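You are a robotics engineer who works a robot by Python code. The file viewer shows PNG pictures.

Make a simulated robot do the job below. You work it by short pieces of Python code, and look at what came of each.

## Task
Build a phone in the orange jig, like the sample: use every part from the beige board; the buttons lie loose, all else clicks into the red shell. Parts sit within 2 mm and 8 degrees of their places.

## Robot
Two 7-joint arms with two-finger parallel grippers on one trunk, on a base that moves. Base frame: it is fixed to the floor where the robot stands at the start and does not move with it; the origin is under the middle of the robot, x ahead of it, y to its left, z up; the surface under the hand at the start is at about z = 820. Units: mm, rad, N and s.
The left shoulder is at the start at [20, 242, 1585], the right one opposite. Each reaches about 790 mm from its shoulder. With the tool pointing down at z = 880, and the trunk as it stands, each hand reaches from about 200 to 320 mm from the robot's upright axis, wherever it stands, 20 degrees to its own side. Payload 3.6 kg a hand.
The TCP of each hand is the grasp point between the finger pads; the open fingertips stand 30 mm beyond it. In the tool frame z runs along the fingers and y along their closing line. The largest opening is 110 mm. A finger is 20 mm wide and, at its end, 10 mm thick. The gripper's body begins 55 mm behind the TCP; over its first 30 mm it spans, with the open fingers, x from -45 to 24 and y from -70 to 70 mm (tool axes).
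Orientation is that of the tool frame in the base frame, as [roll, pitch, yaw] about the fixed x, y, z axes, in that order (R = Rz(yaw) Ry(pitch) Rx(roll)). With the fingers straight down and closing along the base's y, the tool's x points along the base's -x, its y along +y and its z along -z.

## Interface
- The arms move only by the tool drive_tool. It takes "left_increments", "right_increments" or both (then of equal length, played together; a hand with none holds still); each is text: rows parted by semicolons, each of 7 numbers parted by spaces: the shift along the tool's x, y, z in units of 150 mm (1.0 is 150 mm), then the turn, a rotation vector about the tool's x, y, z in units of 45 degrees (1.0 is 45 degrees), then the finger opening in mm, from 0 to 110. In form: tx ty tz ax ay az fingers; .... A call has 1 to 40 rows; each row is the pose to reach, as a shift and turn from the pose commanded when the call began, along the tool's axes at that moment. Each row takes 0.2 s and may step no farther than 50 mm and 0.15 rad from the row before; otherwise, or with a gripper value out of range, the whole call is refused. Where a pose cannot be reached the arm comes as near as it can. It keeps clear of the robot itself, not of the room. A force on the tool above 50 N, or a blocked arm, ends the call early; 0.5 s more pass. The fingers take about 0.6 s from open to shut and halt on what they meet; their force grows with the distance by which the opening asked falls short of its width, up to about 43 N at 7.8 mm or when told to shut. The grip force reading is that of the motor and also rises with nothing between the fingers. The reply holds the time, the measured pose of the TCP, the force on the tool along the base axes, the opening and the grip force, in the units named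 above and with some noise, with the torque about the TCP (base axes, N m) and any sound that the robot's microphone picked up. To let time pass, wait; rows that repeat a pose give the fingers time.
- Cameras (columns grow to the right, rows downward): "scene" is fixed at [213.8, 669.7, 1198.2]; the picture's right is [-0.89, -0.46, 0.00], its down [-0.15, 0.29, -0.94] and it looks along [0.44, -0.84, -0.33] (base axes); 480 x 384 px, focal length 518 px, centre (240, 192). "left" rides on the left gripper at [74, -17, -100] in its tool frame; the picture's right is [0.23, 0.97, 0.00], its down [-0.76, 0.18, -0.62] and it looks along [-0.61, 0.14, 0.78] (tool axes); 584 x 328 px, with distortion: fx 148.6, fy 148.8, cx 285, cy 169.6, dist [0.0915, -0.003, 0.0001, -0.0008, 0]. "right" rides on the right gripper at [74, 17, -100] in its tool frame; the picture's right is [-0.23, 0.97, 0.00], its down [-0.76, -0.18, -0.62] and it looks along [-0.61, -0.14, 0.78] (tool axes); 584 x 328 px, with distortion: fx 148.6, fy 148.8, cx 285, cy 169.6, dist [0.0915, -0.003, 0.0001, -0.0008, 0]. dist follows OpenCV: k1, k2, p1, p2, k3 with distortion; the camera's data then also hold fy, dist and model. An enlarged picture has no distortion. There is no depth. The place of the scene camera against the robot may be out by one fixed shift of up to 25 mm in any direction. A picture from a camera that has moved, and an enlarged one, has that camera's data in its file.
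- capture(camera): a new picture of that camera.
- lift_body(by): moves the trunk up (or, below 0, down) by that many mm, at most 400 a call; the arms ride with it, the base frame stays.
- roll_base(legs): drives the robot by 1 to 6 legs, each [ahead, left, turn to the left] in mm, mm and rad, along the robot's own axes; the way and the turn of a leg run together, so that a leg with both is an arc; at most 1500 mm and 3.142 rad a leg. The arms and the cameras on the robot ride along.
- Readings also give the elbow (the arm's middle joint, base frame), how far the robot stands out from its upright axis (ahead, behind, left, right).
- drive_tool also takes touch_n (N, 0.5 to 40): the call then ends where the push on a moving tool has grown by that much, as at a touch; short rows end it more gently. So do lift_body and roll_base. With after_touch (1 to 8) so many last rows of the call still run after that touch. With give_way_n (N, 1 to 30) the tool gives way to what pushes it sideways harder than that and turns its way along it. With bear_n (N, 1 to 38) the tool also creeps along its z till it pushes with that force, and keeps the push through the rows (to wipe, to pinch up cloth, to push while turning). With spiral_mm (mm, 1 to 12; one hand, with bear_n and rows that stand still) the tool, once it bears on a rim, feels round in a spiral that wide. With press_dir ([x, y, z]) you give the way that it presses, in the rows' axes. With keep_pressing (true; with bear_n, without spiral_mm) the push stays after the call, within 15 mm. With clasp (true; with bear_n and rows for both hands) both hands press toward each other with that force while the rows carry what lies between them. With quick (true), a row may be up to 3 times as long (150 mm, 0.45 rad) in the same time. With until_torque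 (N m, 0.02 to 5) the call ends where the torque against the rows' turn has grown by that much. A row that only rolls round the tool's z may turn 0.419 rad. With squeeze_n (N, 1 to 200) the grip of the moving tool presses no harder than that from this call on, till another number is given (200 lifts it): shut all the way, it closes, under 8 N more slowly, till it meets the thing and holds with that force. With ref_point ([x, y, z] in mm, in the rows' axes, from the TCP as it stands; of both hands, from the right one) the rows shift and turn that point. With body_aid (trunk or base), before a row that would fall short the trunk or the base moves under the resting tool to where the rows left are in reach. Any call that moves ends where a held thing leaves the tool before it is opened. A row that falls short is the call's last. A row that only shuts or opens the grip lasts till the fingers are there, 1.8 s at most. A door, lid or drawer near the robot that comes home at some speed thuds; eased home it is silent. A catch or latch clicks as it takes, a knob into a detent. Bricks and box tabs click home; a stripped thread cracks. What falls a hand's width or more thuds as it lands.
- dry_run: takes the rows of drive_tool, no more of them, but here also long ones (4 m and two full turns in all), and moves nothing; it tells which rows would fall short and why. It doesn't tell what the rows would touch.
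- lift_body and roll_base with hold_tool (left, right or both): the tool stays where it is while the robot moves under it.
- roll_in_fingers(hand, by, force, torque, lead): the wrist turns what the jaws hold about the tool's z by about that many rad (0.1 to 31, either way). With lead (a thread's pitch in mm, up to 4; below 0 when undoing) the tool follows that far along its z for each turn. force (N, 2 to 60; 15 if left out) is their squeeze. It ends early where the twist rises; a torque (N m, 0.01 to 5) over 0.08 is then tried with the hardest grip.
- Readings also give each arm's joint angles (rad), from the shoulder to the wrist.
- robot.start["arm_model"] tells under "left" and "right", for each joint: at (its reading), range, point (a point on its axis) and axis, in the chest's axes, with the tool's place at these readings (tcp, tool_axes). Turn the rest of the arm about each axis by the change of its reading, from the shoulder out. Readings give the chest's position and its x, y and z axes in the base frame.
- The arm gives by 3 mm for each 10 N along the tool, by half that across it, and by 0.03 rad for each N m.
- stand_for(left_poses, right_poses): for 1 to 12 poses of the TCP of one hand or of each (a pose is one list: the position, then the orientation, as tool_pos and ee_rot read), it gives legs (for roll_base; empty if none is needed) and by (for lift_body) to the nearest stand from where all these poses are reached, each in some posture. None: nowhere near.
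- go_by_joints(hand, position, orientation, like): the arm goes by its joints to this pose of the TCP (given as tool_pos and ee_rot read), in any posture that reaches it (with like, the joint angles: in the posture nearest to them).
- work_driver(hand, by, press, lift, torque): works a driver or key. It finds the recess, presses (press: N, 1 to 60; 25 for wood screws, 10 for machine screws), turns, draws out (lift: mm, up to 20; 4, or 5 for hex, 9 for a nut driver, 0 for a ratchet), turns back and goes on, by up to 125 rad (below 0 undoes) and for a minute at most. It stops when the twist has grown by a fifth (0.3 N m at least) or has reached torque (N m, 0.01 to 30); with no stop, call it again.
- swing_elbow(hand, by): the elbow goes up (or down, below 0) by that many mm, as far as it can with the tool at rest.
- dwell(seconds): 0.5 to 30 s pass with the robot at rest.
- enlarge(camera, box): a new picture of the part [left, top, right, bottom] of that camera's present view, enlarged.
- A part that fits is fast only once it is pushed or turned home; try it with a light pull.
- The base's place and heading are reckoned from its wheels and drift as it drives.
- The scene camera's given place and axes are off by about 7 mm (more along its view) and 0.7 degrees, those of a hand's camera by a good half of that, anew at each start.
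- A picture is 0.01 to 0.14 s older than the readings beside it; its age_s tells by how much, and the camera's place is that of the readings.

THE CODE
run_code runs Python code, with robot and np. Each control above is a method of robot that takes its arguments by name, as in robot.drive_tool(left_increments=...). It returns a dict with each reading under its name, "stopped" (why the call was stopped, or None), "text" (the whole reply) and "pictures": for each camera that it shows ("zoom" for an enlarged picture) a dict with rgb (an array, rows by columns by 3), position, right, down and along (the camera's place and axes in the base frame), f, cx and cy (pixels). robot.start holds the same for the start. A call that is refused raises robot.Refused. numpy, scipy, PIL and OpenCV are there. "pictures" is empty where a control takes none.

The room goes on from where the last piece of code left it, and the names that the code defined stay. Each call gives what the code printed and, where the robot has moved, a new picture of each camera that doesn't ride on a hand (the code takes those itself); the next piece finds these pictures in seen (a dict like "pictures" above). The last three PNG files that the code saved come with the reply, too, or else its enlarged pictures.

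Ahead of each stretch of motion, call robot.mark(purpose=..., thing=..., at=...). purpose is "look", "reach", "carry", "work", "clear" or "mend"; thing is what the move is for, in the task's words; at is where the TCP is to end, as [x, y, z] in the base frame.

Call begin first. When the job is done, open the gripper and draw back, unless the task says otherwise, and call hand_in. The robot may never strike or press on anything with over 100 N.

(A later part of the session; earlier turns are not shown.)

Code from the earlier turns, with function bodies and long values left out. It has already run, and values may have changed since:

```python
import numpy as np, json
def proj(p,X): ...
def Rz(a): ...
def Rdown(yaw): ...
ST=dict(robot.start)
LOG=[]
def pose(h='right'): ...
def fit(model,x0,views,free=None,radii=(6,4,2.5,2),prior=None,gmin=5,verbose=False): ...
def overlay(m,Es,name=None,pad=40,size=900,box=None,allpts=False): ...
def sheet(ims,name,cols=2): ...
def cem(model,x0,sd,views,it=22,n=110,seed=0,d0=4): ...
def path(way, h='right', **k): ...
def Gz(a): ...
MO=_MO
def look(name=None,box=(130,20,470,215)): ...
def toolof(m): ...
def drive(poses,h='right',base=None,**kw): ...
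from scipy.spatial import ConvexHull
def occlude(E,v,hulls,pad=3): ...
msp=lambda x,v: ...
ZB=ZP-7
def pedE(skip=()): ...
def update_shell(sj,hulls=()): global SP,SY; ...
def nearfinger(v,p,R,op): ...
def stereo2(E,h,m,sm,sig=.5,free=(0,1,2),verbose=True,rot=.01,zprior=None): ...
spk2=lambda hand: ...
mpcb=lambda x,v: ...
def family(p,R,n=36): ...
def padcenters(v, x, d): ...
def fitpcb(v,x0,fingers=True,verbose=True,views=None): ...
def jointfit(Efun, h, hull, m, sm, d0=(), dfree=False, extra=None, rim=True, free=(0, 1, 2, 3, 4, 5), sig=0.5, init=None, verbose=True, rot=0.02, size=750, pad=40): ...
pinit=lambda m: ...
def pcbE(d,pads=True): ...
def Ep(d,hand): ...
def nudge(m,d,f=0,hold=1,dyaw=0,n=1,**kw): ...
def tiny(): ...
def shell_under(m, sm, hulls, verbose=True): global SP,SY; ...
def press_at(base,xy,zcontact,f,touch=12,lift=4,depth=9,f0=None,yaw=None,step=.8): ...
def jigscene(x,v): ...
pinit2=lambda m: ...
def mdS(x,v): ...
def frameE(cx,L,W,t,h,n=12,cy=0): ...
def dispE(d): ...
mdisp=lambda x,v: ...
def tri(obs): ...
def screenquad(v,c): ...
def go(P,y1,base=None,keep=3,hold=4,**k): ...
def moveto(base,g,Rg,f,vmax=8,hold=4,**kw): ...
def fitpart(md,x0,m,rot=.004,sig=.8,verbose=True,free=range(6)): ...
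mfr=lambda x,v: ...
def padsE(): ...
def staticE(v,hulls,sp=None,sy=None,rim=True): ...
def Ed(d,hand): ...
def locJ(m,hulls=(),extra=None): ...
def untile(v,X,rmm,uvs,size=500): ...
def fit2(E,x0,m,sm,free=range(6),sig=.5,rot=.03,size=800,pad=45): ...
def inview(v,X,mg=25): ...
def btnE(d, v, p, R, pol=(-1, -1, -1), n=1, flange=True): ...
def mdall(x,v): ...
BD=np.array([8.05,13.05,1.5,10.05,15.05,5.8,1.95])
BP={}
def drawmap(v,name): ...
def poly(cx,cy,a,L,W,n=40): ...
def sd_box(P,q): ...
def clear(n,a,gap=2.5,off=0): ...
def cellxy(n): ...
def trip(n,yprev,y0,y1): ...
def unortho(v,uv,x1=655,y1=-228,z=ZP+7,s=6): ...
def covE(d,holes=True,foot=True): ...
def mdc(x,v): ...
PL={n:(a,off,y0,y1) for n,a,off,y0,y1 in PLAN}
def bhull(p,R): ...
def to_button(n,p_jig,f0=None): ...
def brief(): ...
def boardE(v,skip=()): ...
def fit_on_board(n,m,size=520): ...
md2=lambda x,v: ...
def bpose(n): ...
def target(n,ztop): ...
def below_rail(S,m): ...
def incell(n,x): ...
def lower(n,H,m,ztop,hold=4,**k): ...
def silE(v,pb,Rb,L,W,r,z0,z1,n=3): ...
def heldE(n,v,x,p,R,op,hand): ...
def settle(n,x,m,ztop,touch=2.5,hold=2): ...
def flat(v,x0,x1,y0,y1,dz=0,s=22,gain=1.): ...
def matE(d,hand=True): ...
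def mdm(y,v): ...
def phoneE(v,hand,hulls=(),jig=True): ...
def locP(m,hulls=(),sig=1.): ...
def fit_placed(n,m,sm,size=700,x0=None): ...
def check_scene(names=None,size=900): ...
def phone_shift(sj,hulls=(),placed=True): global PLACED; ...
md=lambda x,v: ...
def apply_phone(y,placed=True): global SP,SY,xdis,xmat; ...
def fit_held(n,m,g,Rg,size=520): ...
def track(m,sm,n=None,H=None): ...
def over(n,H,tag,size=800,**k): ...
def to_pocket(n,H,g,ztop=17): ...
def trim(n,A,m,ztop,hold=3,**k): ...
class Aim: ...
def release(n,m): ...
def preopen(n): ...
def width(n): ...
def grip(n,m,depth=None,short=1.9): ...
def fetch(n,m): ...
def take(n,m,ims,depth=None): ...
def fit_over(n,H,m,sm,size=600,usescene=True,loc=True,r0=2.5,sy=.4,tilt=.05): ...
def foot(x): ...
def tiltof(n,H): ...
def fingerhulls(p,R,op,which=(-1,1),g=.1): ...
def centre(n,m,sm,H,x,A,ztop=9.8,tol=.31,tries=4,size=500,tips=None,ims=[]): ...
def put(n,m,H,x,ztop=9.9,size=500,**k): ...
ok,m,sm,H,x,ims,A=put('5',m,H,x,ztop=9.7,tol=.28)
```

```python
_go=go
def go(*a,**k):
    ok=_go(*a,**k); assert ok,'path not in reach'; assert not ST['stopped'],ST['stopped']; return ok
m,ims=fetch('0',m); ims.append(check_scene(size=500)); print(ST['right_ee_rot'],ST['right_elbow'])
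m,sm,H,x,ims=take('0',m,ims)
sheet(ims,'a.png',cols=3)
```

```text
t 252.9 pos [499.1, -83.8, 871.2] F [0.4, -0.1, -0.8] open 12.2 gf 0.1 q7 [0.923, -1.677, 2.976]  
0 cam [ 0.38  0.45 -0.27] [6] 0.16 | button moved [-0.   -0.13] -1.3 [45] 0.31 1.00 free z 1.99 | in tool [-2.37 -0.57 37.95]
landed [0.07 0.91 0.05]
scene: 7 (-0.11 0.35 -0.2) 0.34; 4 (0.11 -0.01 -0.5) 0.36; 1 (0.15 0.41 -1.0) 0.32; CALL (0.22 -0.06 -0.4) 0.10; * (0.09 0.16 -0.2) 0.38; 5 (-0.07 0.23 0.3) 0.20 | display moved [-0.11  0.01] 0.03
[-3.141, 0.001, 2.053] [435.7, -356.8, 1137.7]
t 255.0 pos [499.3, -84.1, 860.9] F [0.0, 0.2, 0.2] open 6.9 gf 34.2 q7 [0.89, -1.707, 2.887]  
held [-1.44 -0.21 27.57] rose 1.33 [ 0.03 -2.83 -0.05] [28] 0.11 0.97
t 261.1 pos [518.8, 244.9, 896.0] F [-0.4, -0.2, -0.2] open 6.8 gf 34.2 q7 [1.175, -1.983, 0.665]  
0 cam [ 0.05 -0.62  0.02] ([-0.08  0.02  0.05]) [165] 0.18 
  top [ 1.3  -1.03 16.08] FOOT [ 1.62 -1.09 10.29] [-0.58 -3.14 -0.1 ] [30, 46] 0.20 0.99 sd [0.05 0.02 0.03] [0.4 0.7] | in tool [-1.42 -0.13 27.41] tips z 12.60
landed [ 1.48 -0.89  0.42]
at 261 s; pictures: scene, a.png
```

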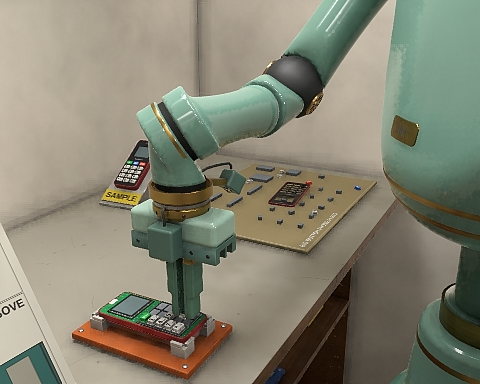

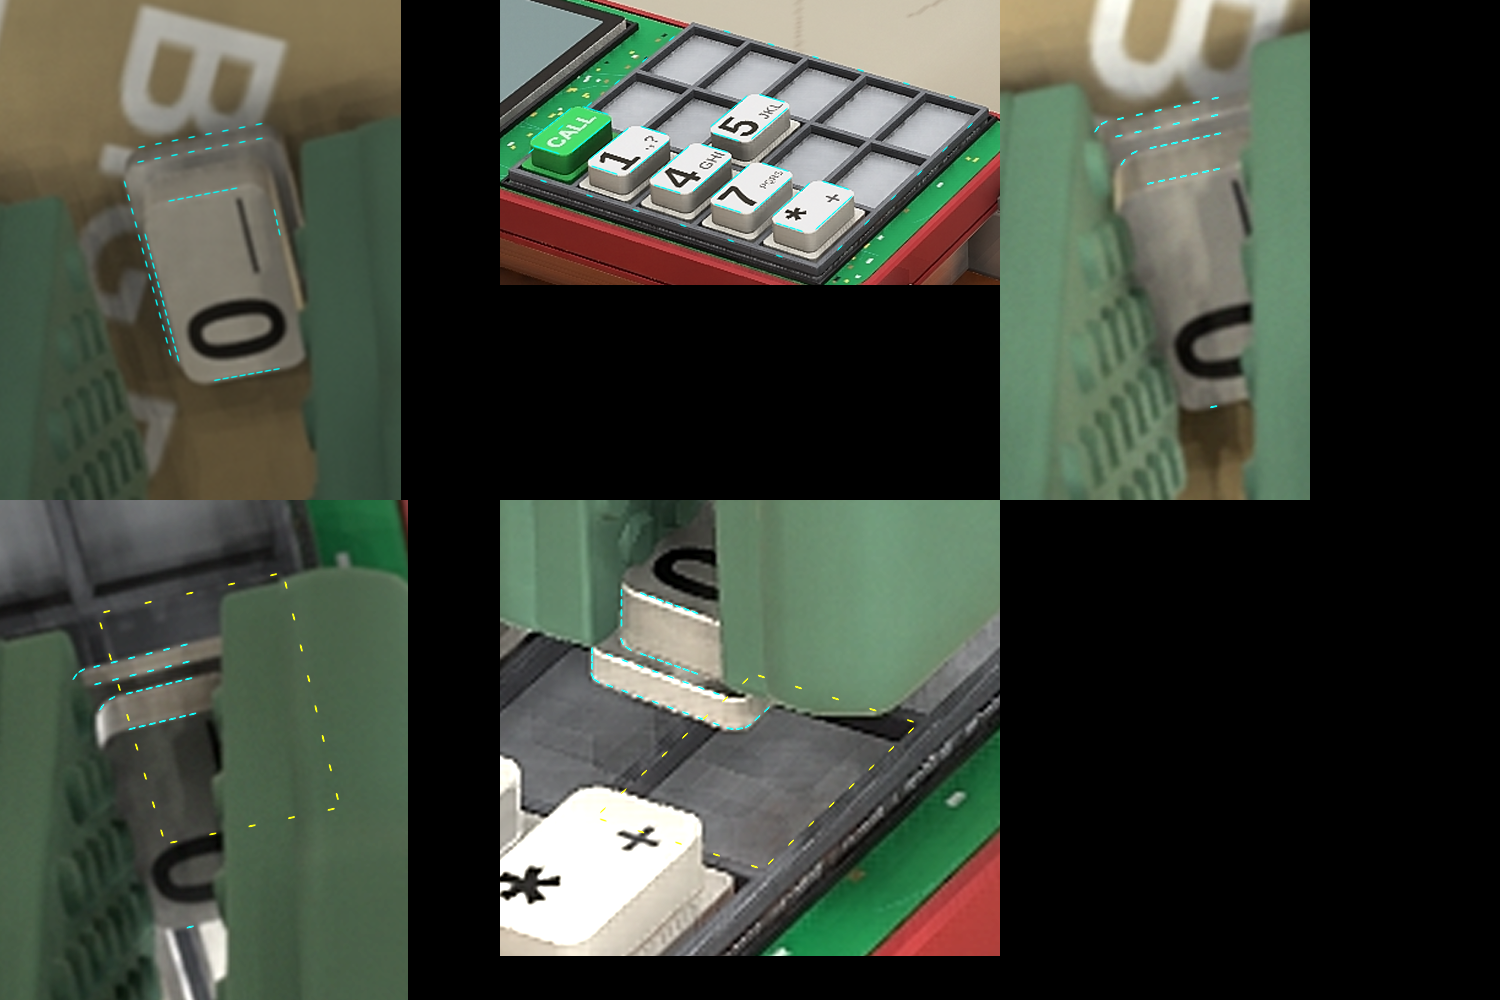

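```python
def put(n,m,H,x,ztop=9.7,size=500,level=4.5,**k):
    base=toolof(m); pb,Rb=target(n,ztop); Rt=Rb@H[1].T if tiltof(n,H)>level else Rb@Gz(np.radians(PL[n][0]))
    fl=H[0]-H[1][:,2]*BD[5]; goal=target(n,ztop-BD[5])[0]; pt=goal-Rt@fl; f=ST['right_cmd_open']
    A=Aim(); A.see(foot(x)); A.c=goal-foot(x)[:3]
    P=path([(pt+[0,0,2.5],Rt,f),(pt,Rt,f)],start=base,vmax=5,wmax=.04,ramp=1.5,round_mm=1); drive(P+[P[-1]]*4,base=base); brief()
    m,sm,H,x,ims=over(n,H,'d',size=size); A.see(foot(x))
    return centre(n,m,sm,H,x,A,ztop-.1,size=size,ims=ims,**k)
ok,m,sm,H,x,ims,A=put('0',m,H,x,ztop=9.7,tol=.29)
sheet(ims,'a.png')
```

```text
t 262.6 pos [516.6, 245.4, 889.4] F [0.5, 0.1, -0.2] open 6.8 gf 33.7 q7 [1.145, -1.951, 0.653]  
0 cam [ 0.21  0.47 -0.1 ] ([-0.08  0.02  0.06]) [166] 0.19 
  top [-0.6   0.18  9.63] FOOT [-0.26  0.13  3.84] [-0.52 -3.31 -0.15] [30, 36] 0.14 0.99 sd [0.05 0.03 0.03] [0.5 0.7] | in tool [-1.38 -0.16 27.31] tips z 6.04
t 263.4 pos [516.7, 245.6, 889.1] F [-0.2, -0.6, 0.6] open 12.7 gf 0.0 q7 [1.145, -1.95, 0.651]  
0 placed: in cell [-0.12  0.07  6.79] [ 1.54 -0.02  0.44] [51, 35] 0.11 0.99 sd [0.02 0.02 0.04]
at 263 s; pictures: scene, a.png
```

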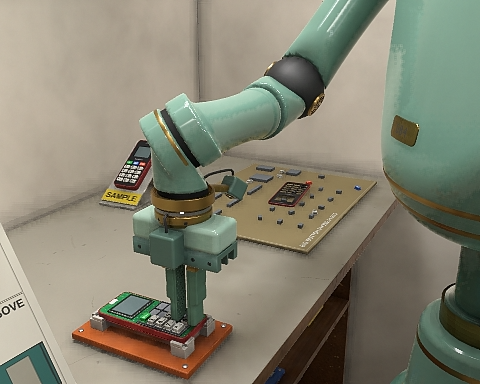

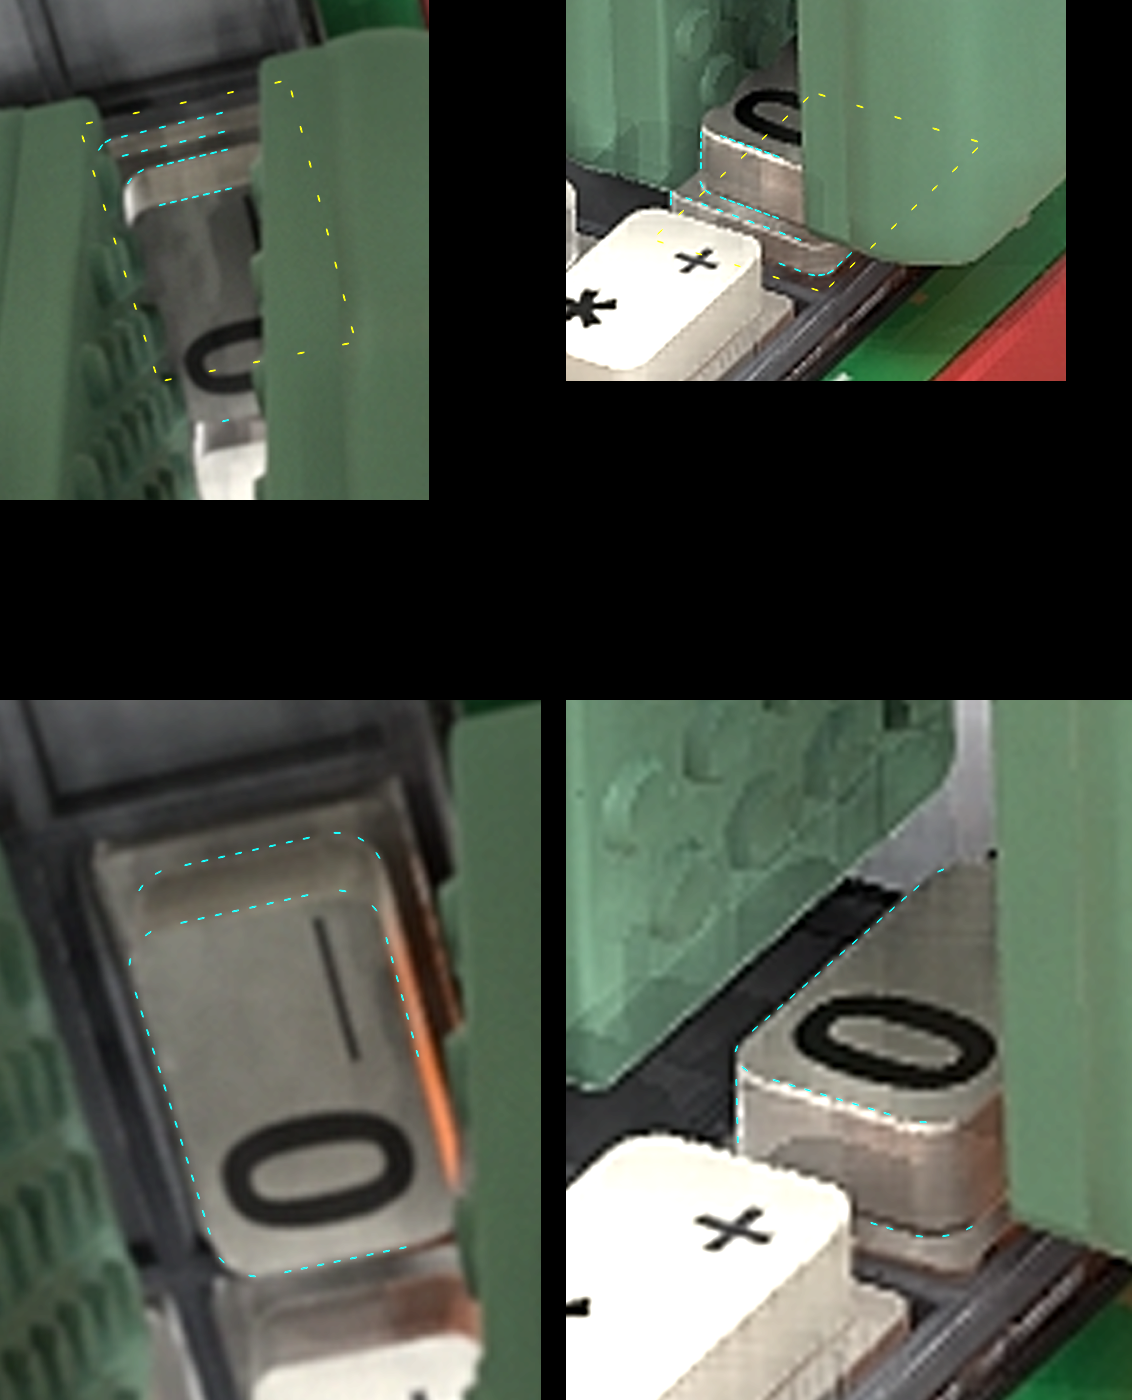

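```python
print(ST['right_elbow'],ST['right_joint angles'])
for l in LOG:
    p=l['right_tool_pos']
    if p[1]<-290 and p[0]<640: print(l['time_s'],p,round(np.degrees(l['right_ee_rot'][2])),l['right_elbow'],l['right_joint angles'])
for n,yw in(('OK',322),('END',236),('6',111)):
    Q,E=family(np.r_[BP[n][:2],865],Rdown(np.radians(yw)),72); k=Q[:,5]<0
    print(n); 
    for q,e in list(zip(Q[k],E[k]))[::3]: print('  ',e.round(0),q.round(2))
Q,E=family(*pose(),72); k=Q[:,5]<0; print('now')
for q,e in list(zip(Q[k],E[k]))[::3]: print('  ',e.round(0),q.round(2))
tiny()
```

```text
[509.6, -41.1, 1100.4] [0.593, 0.087, -1.047, 1.37, 1.145, -1.95, 0.651]
2.5 [435.1, -327.8, 1172.1] 180 [169.9, -224.3, 1313.3] [0.407, -0.087, 0.38, 1.504, 2.035, 2.347, 1.88]
80.4 [575.8, -455.3, 880.9] 180 [505.6, -423.7, 1352.1] [1.122, 1.763, -2.541, 1.59, -0.846, 0.037, 2.868]
80.9 [576.0, -455.3, 881.0] 180 [505.6, -423.7, 1352.1] [1.117, 1.761, -2.538, 1.59, -0.845, 0.035, 2.868]
84.3 [580.8, -454.6, 862.6] 179 [538.8, -405.3, 1332.0] [0.742, 1.604, -2.313, 1.506, 1.265, 0.143, 0.85]
85.4 [580.7, -455.1, 863.7] 179 [540.5, -403.7, 1336.7] [0.742, 1.606, -2.307, 1.506, 1.248, 0.14, 0.867]
104.5 [528.8, -296.3, 875.3] -146 [564.7, -386.4, 1318.5] [0.956, 1.518, -2.241, 2.046, 0.913, -0.899, 1.288]
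106.0 [529.4, -299.0, 864.4] -146 [565.3, -378.2, 1309.1] [0.941, 1.478, -2.244, 1.997, 0.911, -0.866, 1.281]
107.0 [529.9, -297.5, 864.3] -146 [565.3, -378.2, 1309.1] [0.939, 1.475, -2.243, 1.997, 0.913, -0.867, 1.283]
OK
   [ 557. -392. 1337.] [ 2.12  1.5   2.42  1.77 -0.84 -0.31  0.75]
   [ 248. -392. 1199.] [-1.03  0.38  0.72  1.77  1.28 -1.31 -2.11]
   [ 235. -355. 1159.] [-0.88  0.24  0.85  1.77  1.25 -1.51 -2.19]
   [ 236. -313. 1122.] [-0.73  0.12  0.99  1.77  1.2  -1.7  -2.27]
   [ 250. -270. 1090.] [-0.56  0.03  1.16  1.77  1.14 -1.86 -2.37]
   [ 277. -228. 1065.] [-0.37 -0.04  1.33  1.77  1.05 -2.   -2.48]
   [ 315. -191. 1048.] [-0.18 -0.07  1.52  1.77  0.92 -2.09 -2.63]
   [ 361. -161. 1042.] [ 0.02 -0.06  1.7   1.77  0.76 -2.13 -2.82]
   [ 466. -128. 1059.] [ 0.39  0.06  2.05  1.77  0.34 -2.03  2.99]
   [ 516. -128. 1082.] [ 0.55  0.17  2.21  1.77  0.11 -1.91  2.73]
   [ 562. -139. 1112.] [ 0.71  0.29  2.35  1.77 -0.11 -1.75  2.48]
   [ 599. -161. 1148.] [ 0.85  0.44  2.48  1.77 -0.31 -1.57  2.25]
   [ 557. -392. 1337.] [-1.02  1.64 -0.72  1.77 -0.84 -0.31  0.75]
END
   [ 553. -395. 1339.] [ 2.85  1.53  2.05  1.59  1.78 -0.18 -0.46]
   [ 403. -440. 1254.] [-1.06  0.96  0.41  1.59  1.46 -0.99 -0.39]
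   [ 371. -427. 1217.] [-0.94  0.8   0.51  1.59  1.41 -1.2  -0.42]
   [ 348. -405. 1178.] [-0.81  0.64  0.61  1.59  1.36 -1.4  -0.46]
   [ 334. -374. 1141.] [-0.68  0.5   0.73  1.59  1.29 -1.59 -0.52]
   [ 332. -336. 1108.] [-0.53  0.38  0.86  1.59  1.21 -1.77 -0.59]
   [ 340. -295. 1080.] [-0.38  0.27  1.    1.59  1.11 -1.91 -0.68]
   [ 359. -253. 1060.] [-0.22  0.19  1.16  1.59  0.99 -2.02 -0.8 ]
   [ 388. -212. 1049.] [-0.05  0.13  1.32  1.59  0.83 -2.09 -0.95]
   [ 423. -177. 1049.] [ 0.13  0.1   1.49  1.59  0.63 -2.09 -1.15]
   [ 464. -148. 1058.] [ 0.31  0.1   1.67  1.59  0.4  -2.04 -1.37]
   [ 506. -129. 1076.] [ 0.49  0.13  1.84  1.59  0.16 -1.93 -1.6 ]
   [ 548. -119. 1103.] [ 0.66  0.19  2.    1.59 -0.08 -1.79 -1.83]
   [ 586. -121. 1136.] [ 0.82  0.28  2.15  1.59 -0.31 -1.62 -2.06]
   [ 618. -134. 1173.] [ 0.97  0.39  2.29  1.59 -0.52 -1.43 -2.26]
   [ 642. -157. 1211.] [ 1.11  0.52  2.42  1.59 -0.72 -1.23 -2.45]
   [ 655. -188. 1248.] [ 1.25  0.66  2.54  1.59 -0.91 -1.02 -2.62]
   [ 540. -405. 1336.] [ 1.    1.62 -2.32  1.59  1.7  -0.25 -0.4 ]
   [ 342. -395. 1166.] [ 2.38  2.55 -2.49  1.59  1.34 -1.47 -0.48]
6
   [ 574. -372. 1302.] [ 0.96  1.44 -2.26  2.09  0.6  -0.75 -2.94]
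   [ 469. -425. 1257.] [-0.86  1.19 -0.16  2.09  0.89 -1.03  2.83]
   [ 413. -428. 1227.] [-0.9   0.97  0.01  2.09  0.96 -1.19  2.65]
   [ 360. -415. 1194.] [-0.87  0.75  0.14  2.09  1.   -1.36  2.49]
   [ 313. -387. 1161.] [-0.82  0.54  0.25  2.09  1.01 -1.52  2.34]
   [ 277. -345. 1129.] [-0.75  0.33  0.37  2.09  1.   -1.68  2.2 ]
   [ 252. -293. 1101.] [-0.65  0.13  0.49  2.09  0.97 -1.82  2.05]
   [ 242. -234. 1080.] [-0.54 -0.05  0.63  2.09  0.91 -1.93  1.88]
   [ 246. -172. 1065.] [-0.39 -0.22  0.8   2.09  0.83 -2.    1.69]
   [ 265. -112. 1059.] [-0.22 -0.35  0.99  2.09  0.71 -2.04  1.48]
   [ 482.   46. 1137.] [ 0.86 -0.36  2.14  2.09 -0.03 -1.64  0.25]
   [ 536.   39. 1170.] [ 1.03 -0.23  2.34  2.09 -0.15 -1.48 -0.02]
   [ 585.   16. 1203.] [ 1.18 -0.06  2.5   2.09 -0.25 -1.31 -0.29]
now
   [ 576.   80. 1308.] [ 1.53 -0.14 -2.52  1.37  1.91 -0.75  0.71]
   [ 594.   52. 1279.] [ 1.43 -0.02 -2.32  1.37  1.76 -0.95  0.77]
   [ 602.   26. 1246.] [ 1.3   0.08 -2.11  1.37  1.64 -1.15  0.8 ]
   [ 599.    2. 1210.] [ 1.16  0.14 -1.88  1.37  1.54 -1.35  0.81]
   [ 586.  -19. 1174.] [ 1.    0.18 -1.65  1.37  1.44 -1.54  0.79]
   [ 562.  -33. 1140.] [ 0.84  0.17 -1.42  1.37  1.34 -1.72  0.76]
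   [ 531.  -41. 1111.] [ 0.68  0.13 -1.18  1.37  1.23 -1.87  0.7 ]
   [ 494.  -43. 1089.] [ 0.54  0.05 -0.96  1.37  1.09 -1.99  0.61]
   [ 453.  -37. 1075.] [ 0.42 -0.05 -0.76  1.37  0.92 -2.07  0.5 ]
   [ 412.  -24. 1070.] [ 0.33 -0.18 -0.56  1.37  0.72 -2.1   0.34]
   [ 373.   -6. 1074.] [ 0.25 -0.32 -0.37  1.37  0.48 -2.07  0.15]
at 263 s; pictures: a.png
```

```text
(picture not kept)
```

```python
m,ims=fetch('OK',m); ims.append(check_scene(size=500)); print(ST['right_ee_rot'],ST['right_elbow'],ST['right_joint angles'])
m,sm,H,x,ims=take('OK',m,ims); print(ST['right_elbow'],ST['right_joint angles'])
sheet(ims,'a.png',cols=3)
```

```text
t 268.3 pos [500.6, -416.3, 867.9] F [-0.5, -0.3, -0.5] open 12.7 gf 0.1 q7 [-0.756, -0.229, 0.572]  
OK cam [ 0.77  0.93 -0.33] [289] 0.15 | button moved [ 1.71 -1.96] 0.3 [23] 0.12 1.00 free z -1.20 | in tool [-0.28  1.89 35.11]
landed [ 2.13  0.35 -2.8 ]
Traceback (most recent call last):
  File "code173", line 1, in <module>
    m,ims=fetch('OK',m); ims.append(check_scene(size=500)); print(ST['right_ee_rot'],ST['right_elbow'],ST['right_joint angles'])
          ~~~~~^^^^^^^^
  File "code158", line 15, in fetch
    assert np.linalg.norm(BP[n][:2]-b0[:2])<2 and abs(BP[n][2]-b0[2])<.06,'button not where expected'
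           ^^^^^^^^^^^^^^^^^^^^^^^^^^^^^^^^^^^^^^^^^^^^^^^^^^^^^^^^^^^^^^
AssertionError: button not where expected
at 268 s; pictures: scene, 3289_zoom.png, 3290_zoom.png, 3291_zoom.png
```

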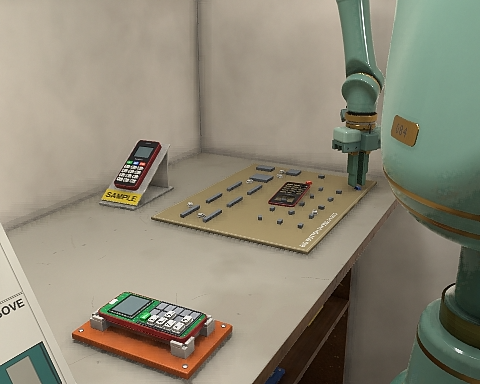

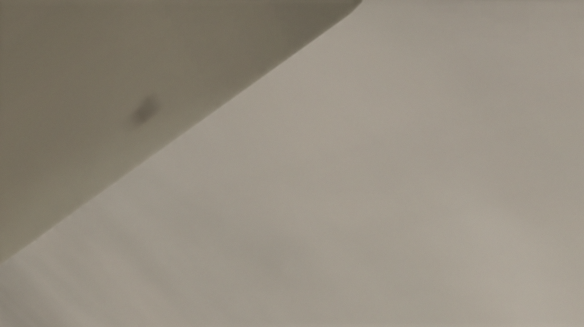

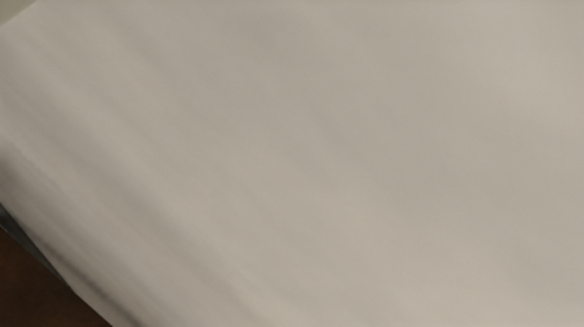

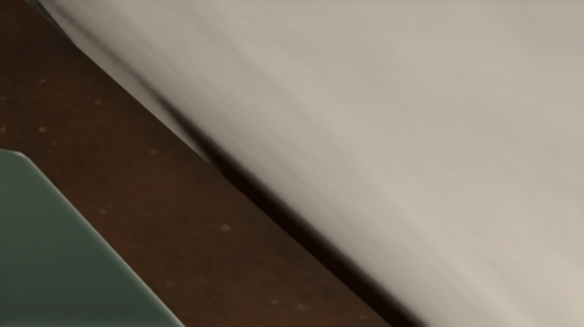

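```python
m=MO['kOKa']; im=fit_on_board('OK',m,800); print(ST['right_elbow'],ST['right_joint angles'])
sheet([im,check_scene(size=800)],'a.png')
```

```text
OK cam [ 0.  0. -0.] [289] 0.13 | button moved [ 0.01 -0.  ] 0.0 [23] 0.11 1.00 free z -0.98 | in tool [-0.28  1.9  35.1 ]
[544.2, -402.1, 1341.6] [-0.066, 1.625, -1.614, 1.765, -0.756, -0.229, 0.572]
scene: 7 (-0.11 0.36 -0.2) 0.35; 4 (0.11 -0.01 -0.5) 0.36; 1 (0.16 0.41 -1.0) 0.33; CALL (0.22 -0.06 -0.4) 0.10; * (0.10 0.19 -0.3) 0.33; 5 (-0.08 0.23 0.3) 0.19; 0 (-0.26 0.19 0.2) 0.26 | display moved [-0.11  0.01] 0.03
at 268 s; pictures: a.png
```

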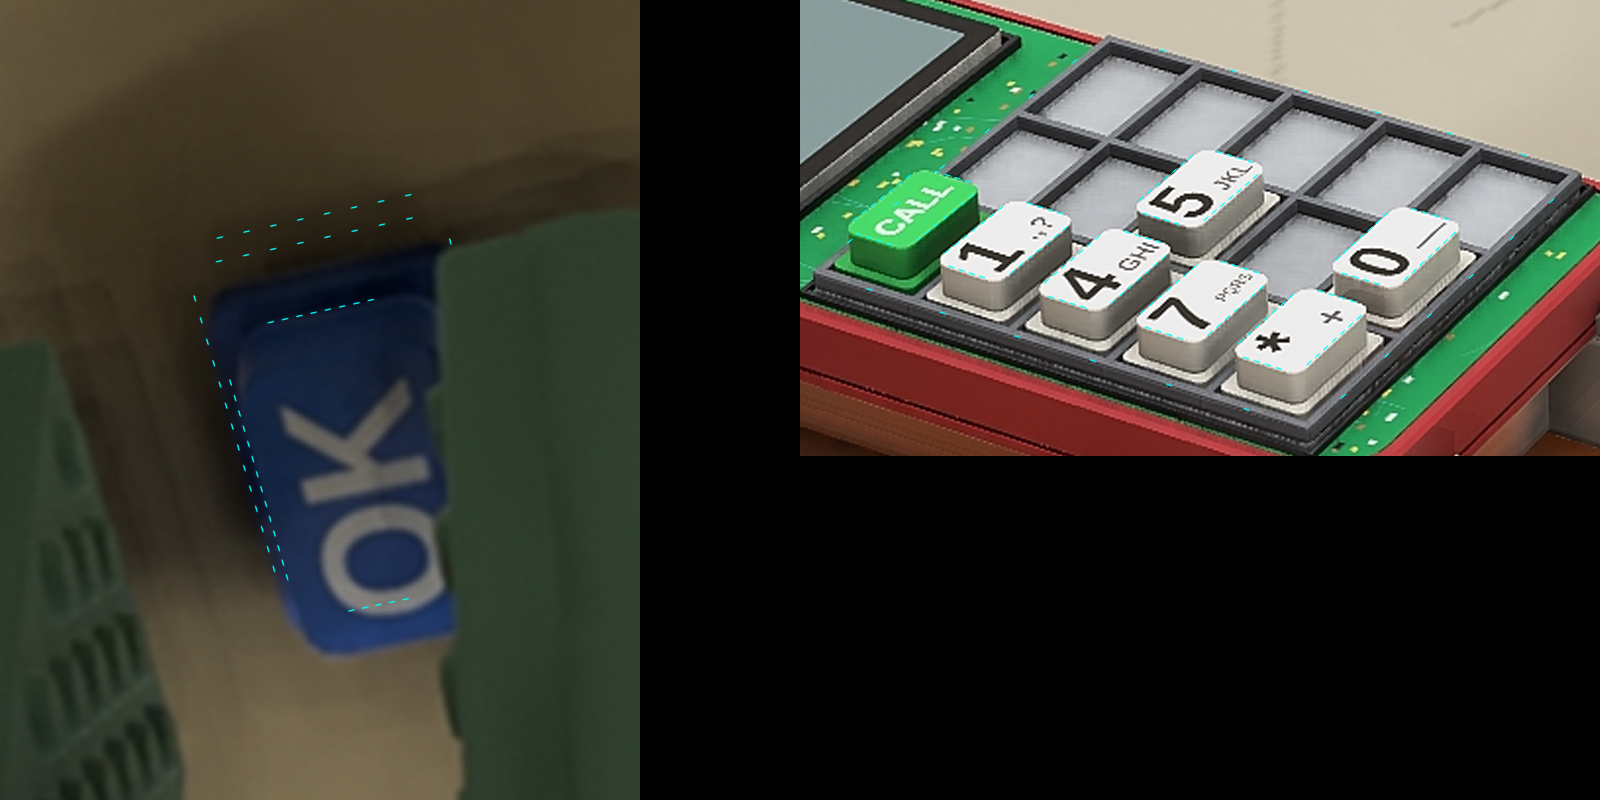

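```python
def refit_colour(n,m,xy,col,size=800):
    p,R=toolof(m); fh=fingerhulls(p,R,m['op'],g=-.4)
    def mb(x,v):
        E=btnE(BD,v,x[:3],Rz(x[3]),(0,0,0),n=2); h=bhull(x[:3],Rz(x[3])); eq=ConvexHull(proj(v,h)).equations
        out=(proj(v,E[:,:3])@eq[:,:2].T+eq[:,2]).max(1)>-1.5; E[out,12:15]=col
        return occlude(E,v,fh,pad=2)
    x0=np.r_[xy,ZB+BD[5],BP[n][2]]
    x=cem(mb,x0,[.6,.6,0,.01],[m],it=10,n=50,d0=3); x,i1=fit(mb,x,[m],free=[0,1,3],radii=(3,2,1.5),gmin=3)
    print(n,x[:2],np.degrees(x[3]),i1['n'],i1['med'],i1['inl'],'in tool',R.T@(x[:3]-p)); BP[n]=x[[0,1,3]]
    return np.clip(overlay(m,mb(x,m),size=size,pad=30)*1.6,0,255).astype(np.uint8)
sheet([refit_colour('OK',m,[498,-416],(1,.3,-1))],'a.png',cols=1)
```

```text
OK [ 498.06 -416.17] 51.969687997981076 [38] 0.13762495499257354 1.0 in tool [-2.38  1.89 35.11]
at 268 s; pictures: a.png
```

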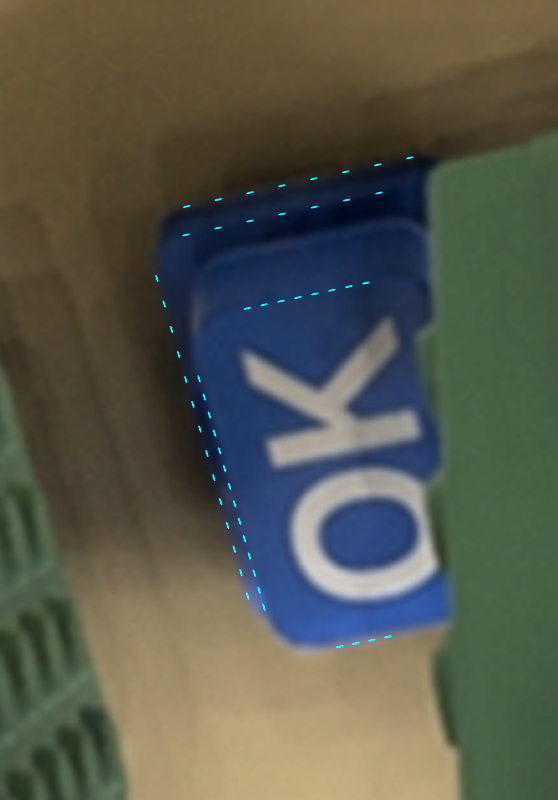

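```python
m,sm,H,x,ims=take('OK',m,[]); print(ST['right_elbow'],ST['right_joint angles'])
sheet(ims,'a.png',cols=3)
```

```text
t 270.0 pos [499.4, -416.4, 862.5] F [-0.5, 0.4, 0.4] open 7.8 gf 8.3 q7 [-0.803, -0.244, 0.628]  
held [-1.4  -0.22 27.78] rose 1.12 [ 0.03  0.06 -0.06] [30] 0.11 1.00
t 274.9 pos [561.4, 245.0, 897.9] F [0.0, -0.1, -1.0] open 7.8 gf 7.7 q7 [1.19, -1.92, 0.543]  
OK cam [ 0.91 -0.15 -0.99] ([-0.02 -0.03  0.04]) [179] 0.17 
  top [-2.23 -1.17 16.8 ] FOOT [-2.17 -1.28 11.  ] [-1.14 -0.61  0.39] [37, 39] 0.18 0.96 sd [0.07 0.02 0.04] [0.4 0.9] | in tool [-1.07 -0.25 27.5 ] tips z 13.41
landed [-2.2  -0.84  1.03]
[529.2, -42.5, 1111.3] [0.658, 0.117, -1.005, 1.3, 1.19, -1.92, 0.543]
at 275 s; pictures: scene, a.png
```

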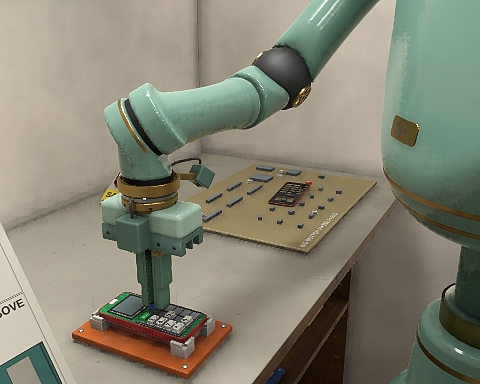

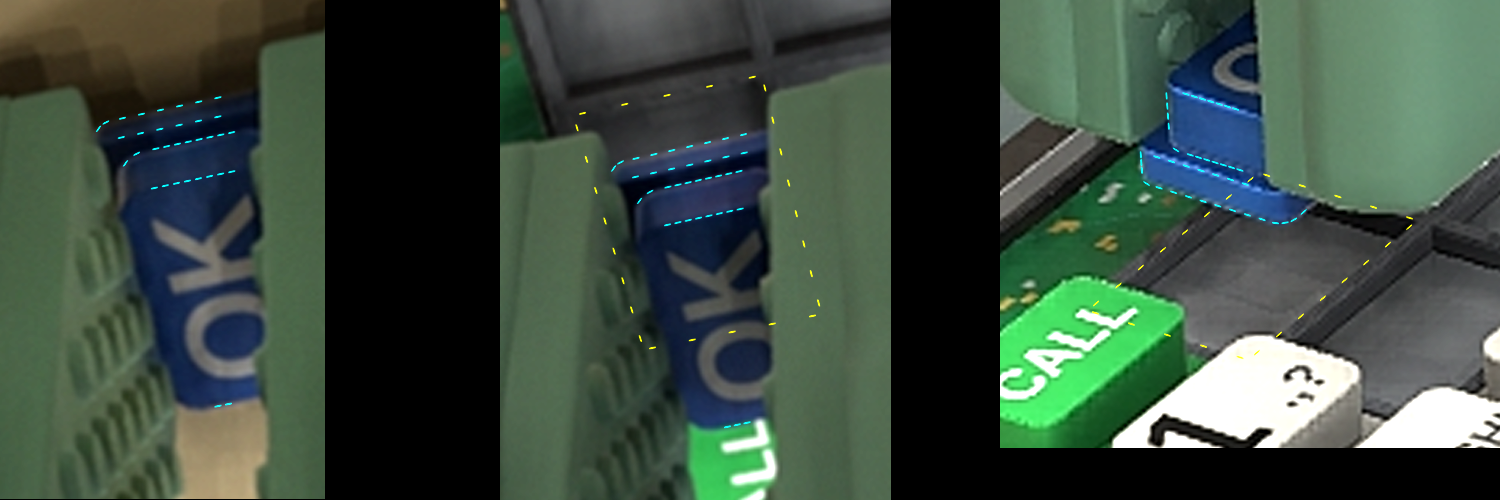

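```python
ok,m,sm,H,x,ims,A=put('OK',m,H,x,ztop=9.7,tol=.29)
sheet(ims,'a.png')
```

```text
t 276.6 pos [564.4, 247.0, 891.0] F [0.1, -0.7, -0.3] open 7.8 gf 7.6 q7 [1.173, -1.887, 0.52]  
OK cam [ 0.69 -0.3  -0.05] ([-0.03 -0.05  0.08]) [193] 0.25 
  top [ 0.23  0.04 10.36] FOOT [ 0.45 -0.01  4.57] [-0.55 -2.21 -0.18] [38, 36] 0.23 0.95 sd [0.08 0.03 0.04] [0.5 1. ] | in tool [-1.07 -0.13 27.48] tips z 6.95
trim [-0.32  0.04 -0.63]
t 277.5 pos [563.1, 246.9, 889.8] F [0.4, -1.0, -0.3] open 7.8 gf 7.7 q7 [1.171, -1.885, 0.52]  
OK cam [ 1.13 -0.42  0.24] ([-0.02 -0.05  0.08]) [192] 0.26 
  top [-0.41 -0.02  9.64] FOOT [-0.26 -0.07  3.84] [-0.49 -1.49 -0.17] [38, 27] 0.22 0.97 sd [0.1  0.03 0.05] [0.5 1.2] | in tool [-1.05 -0.13 27.44] tips z 6.18
t 278.3 pos [563.2, 247.3, 889.5] F [0.4, -0.2, -0.4] open 12.4 gf 0.0 q7 [1.171, -1.883, 0.518]  
OK placed: in cell [0.06 0.31 6.64] [ 0.01  0.   -0.14] [44, 26] 0.11 0.99 sd [0.03 0.03 0.04]
at 278 s; pictures: scene, a.png
```

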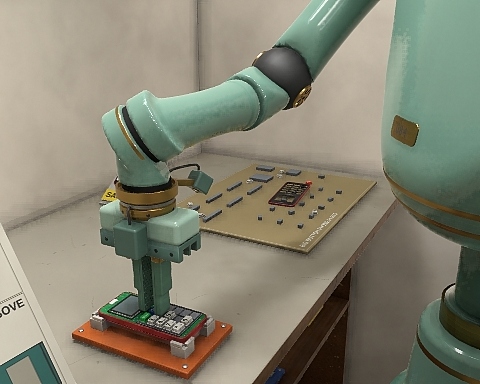

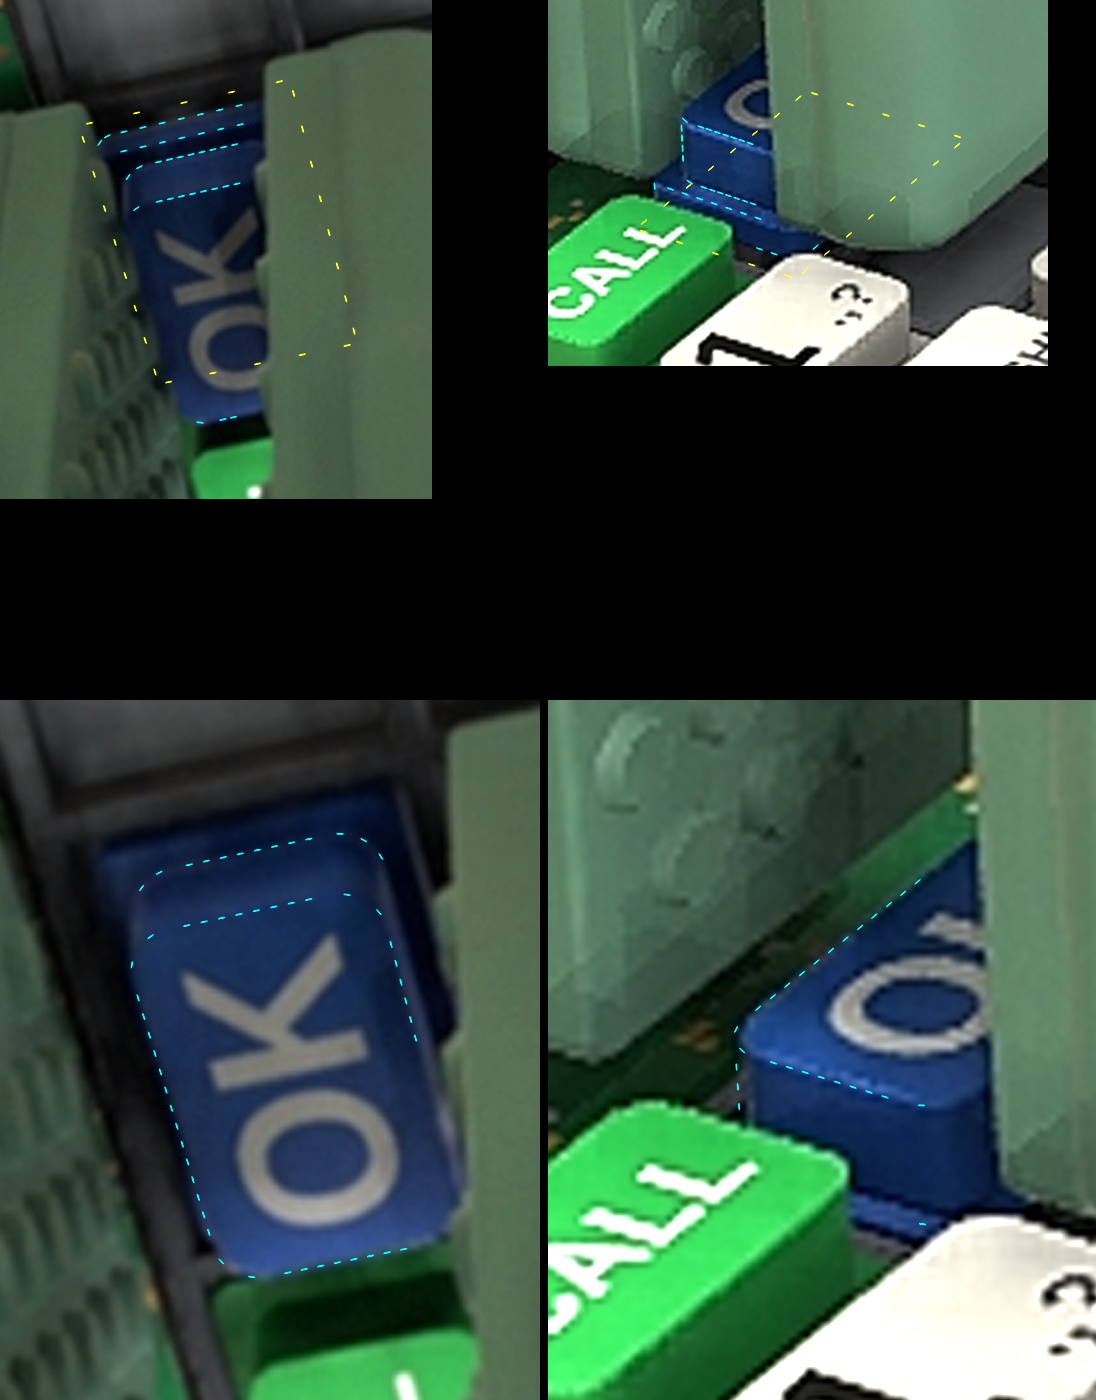

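```python
for n in('2','8'):
    for a in(180,270): print(n,a,[(o,round(float(clear(n,a,2.25,o)),1)) for o in(-6,-4,-2,0,2,3,4,5,6)])
print(trip('2',271,54,271)); print(trip('8',271,338,271)); print(trip('2',271,324,181))
tiny()
```

```text
2 180 [(-6, -1.6), (-4, -2.7), (-2, -3.9), (0, -5.1), (2, -6.2), (3, -6.8), (4, -7.4), (5, -7.6), (6, -7.7)]
2 270 [(-6, -5.8), (-4, -4.3), (-2, -2.9), (0, -1.5), (2, 0.1), (3, 1.0), (4, 1.9), (5, 2.9), (6, 3.9)]
8 180 [(-6, -5.5), (-4, -6.2), (-2, -7.0), (0, -7.7), (2, -8.4), (3, -8.8), (4, -9.1), (5, -9.5), (6, -9.8)]
8 270 [(-6, -7.4), (-4, -5.5), (-2, -3.6), (0, -1.8), (2, 0.1), (3, 1.0), (4, 2.0), (5, 2.9), (6, 3.8)]
every row is in reach
every row is in reach
every row is in reach
at 278 s; pictures: scene, a.png
```

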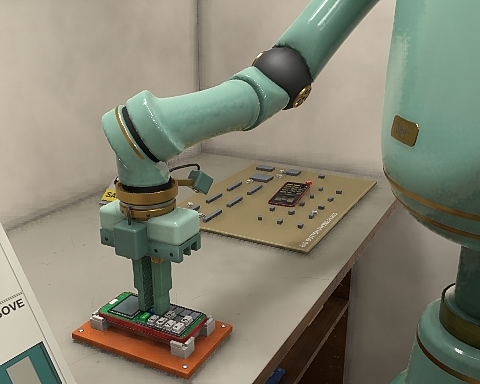

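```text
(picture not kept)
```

```python
PL['8']=(270,3.2,338,271); PL['2']=(270,3.2,54,271); BIAS=np.array([-.12,-.08,0])
def take(n,m,ims,depth=None,hover=16):
    g,Rg=grip(n,m,depth)
    m=look('k'+n+'b',box=(230,90,390,215)); H,im=fit_held(n,m,g,Rg,500); ims.append(im)
    if not(ST['right_grasp_force']>4 and abs(ST['right_opening']-width(n)+.7)<.8): sheet(ims,'a.png',cols=3); raise AssertionError('bad grip')
    pt=to_pocket(n,H,g,hover)
    m,sm,H,x,im=over(n,H,'c',size=500); print('landed',toolof(m)[0]-pt); ims+=im
    return m,sm,H,x,ims
def fetch(n,m):
    g=to_button(n,toolof(m)[0])
    m=look('k'+n+'a',box=(60,0,520,215)); b0=BP[n].copy(); im=fit_on_board(n,m,500); ims=[im]
    print('landed',toolof(m)[0]-g,'clearance %.1f'%clear(n,PL[n][0],2.25,PL[n][1]))
    if not(np.linalg.norm(BP[n][:2]-b0[:2])<1.3 and abs(BP[n][2]-b0[2])<.05): sheet(ims,'a.png'); raise AssertionError('button not where expected')
    return m,ims
m,ims=fetch('8',m); ims.append(check_scene(size=500))
m,sm,H,x,ims=take('8',m,ims,depth=1.6,hover=17)
sheet(ims,'a.png',cols=3)
```

```text
t 283.4 pos [704.7, -453.4, 868.9] F [0.0, 0.1, -0.6] open 12.4 gf 0.0 q7 [2.447, -0.648, -2.841]  
8 cam [ 0.46 -0.05  0.95] [47] 0.18 | button moved [-0.67 -0.58] -0.5 [29] 0.06 1.00 free z 1.12 | in tool [-5.58  2.16 36.98]
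landed [ 2.27  0.56 -0.91] clearance 0.5
scene: 7 (-0.11 0.35 -0.2) 0.34; 4 (0.11 -0.01 -0.5) 0.36; 1 (0.16 0.40 -0.8) 0.33; CALL (0.22 -0.07 -0.4) 0.12; * (0.09 0.19 -0.2) 0.33; 5 (-0.07 0.23 0.3) 0.19; 0 (-0.26 0.19 0.2) 0.23; OK (-0.16 0.27 0.5) 0.15 | display moved [-0.11  0.01] 0.03
t 285.5 pos [702.0, -454.7, 860.3] F [-0.3, 0.3, -0.4] open 6.9 gf 35.2 q7 [2.443, -0.654, -2.854]  
held [-3.24 -0.2  27.07] rose 2.23 [ 0.02  0.12 -0.04] [25] 0.18 1.00
t 290.6 pos [530.2, 244.1, 898.7] F [-0.3, 1.1, 0.6] open 6.9 gf 34.2 q7 [1.162, -1.983, 0.616]  
8 cam [ 0.1  -0.17 -0.36] ([-0.05 -0.01  0.06]) [144] 0.19 
  top [ 1.74  0.   17.84] FOOT [ 1.72 -0.06 12.04] [-0.57  0.25  0.21] [28, 54] 0.25 0.93 sd [0.06 0.03 0.04] [0.5 0.6] | in tool [-3.63 -0.24 27.42] tips z 14.35
landed [ 1.99 -0.39  1.18]
at 291 s; pictures: scene, a.png
```

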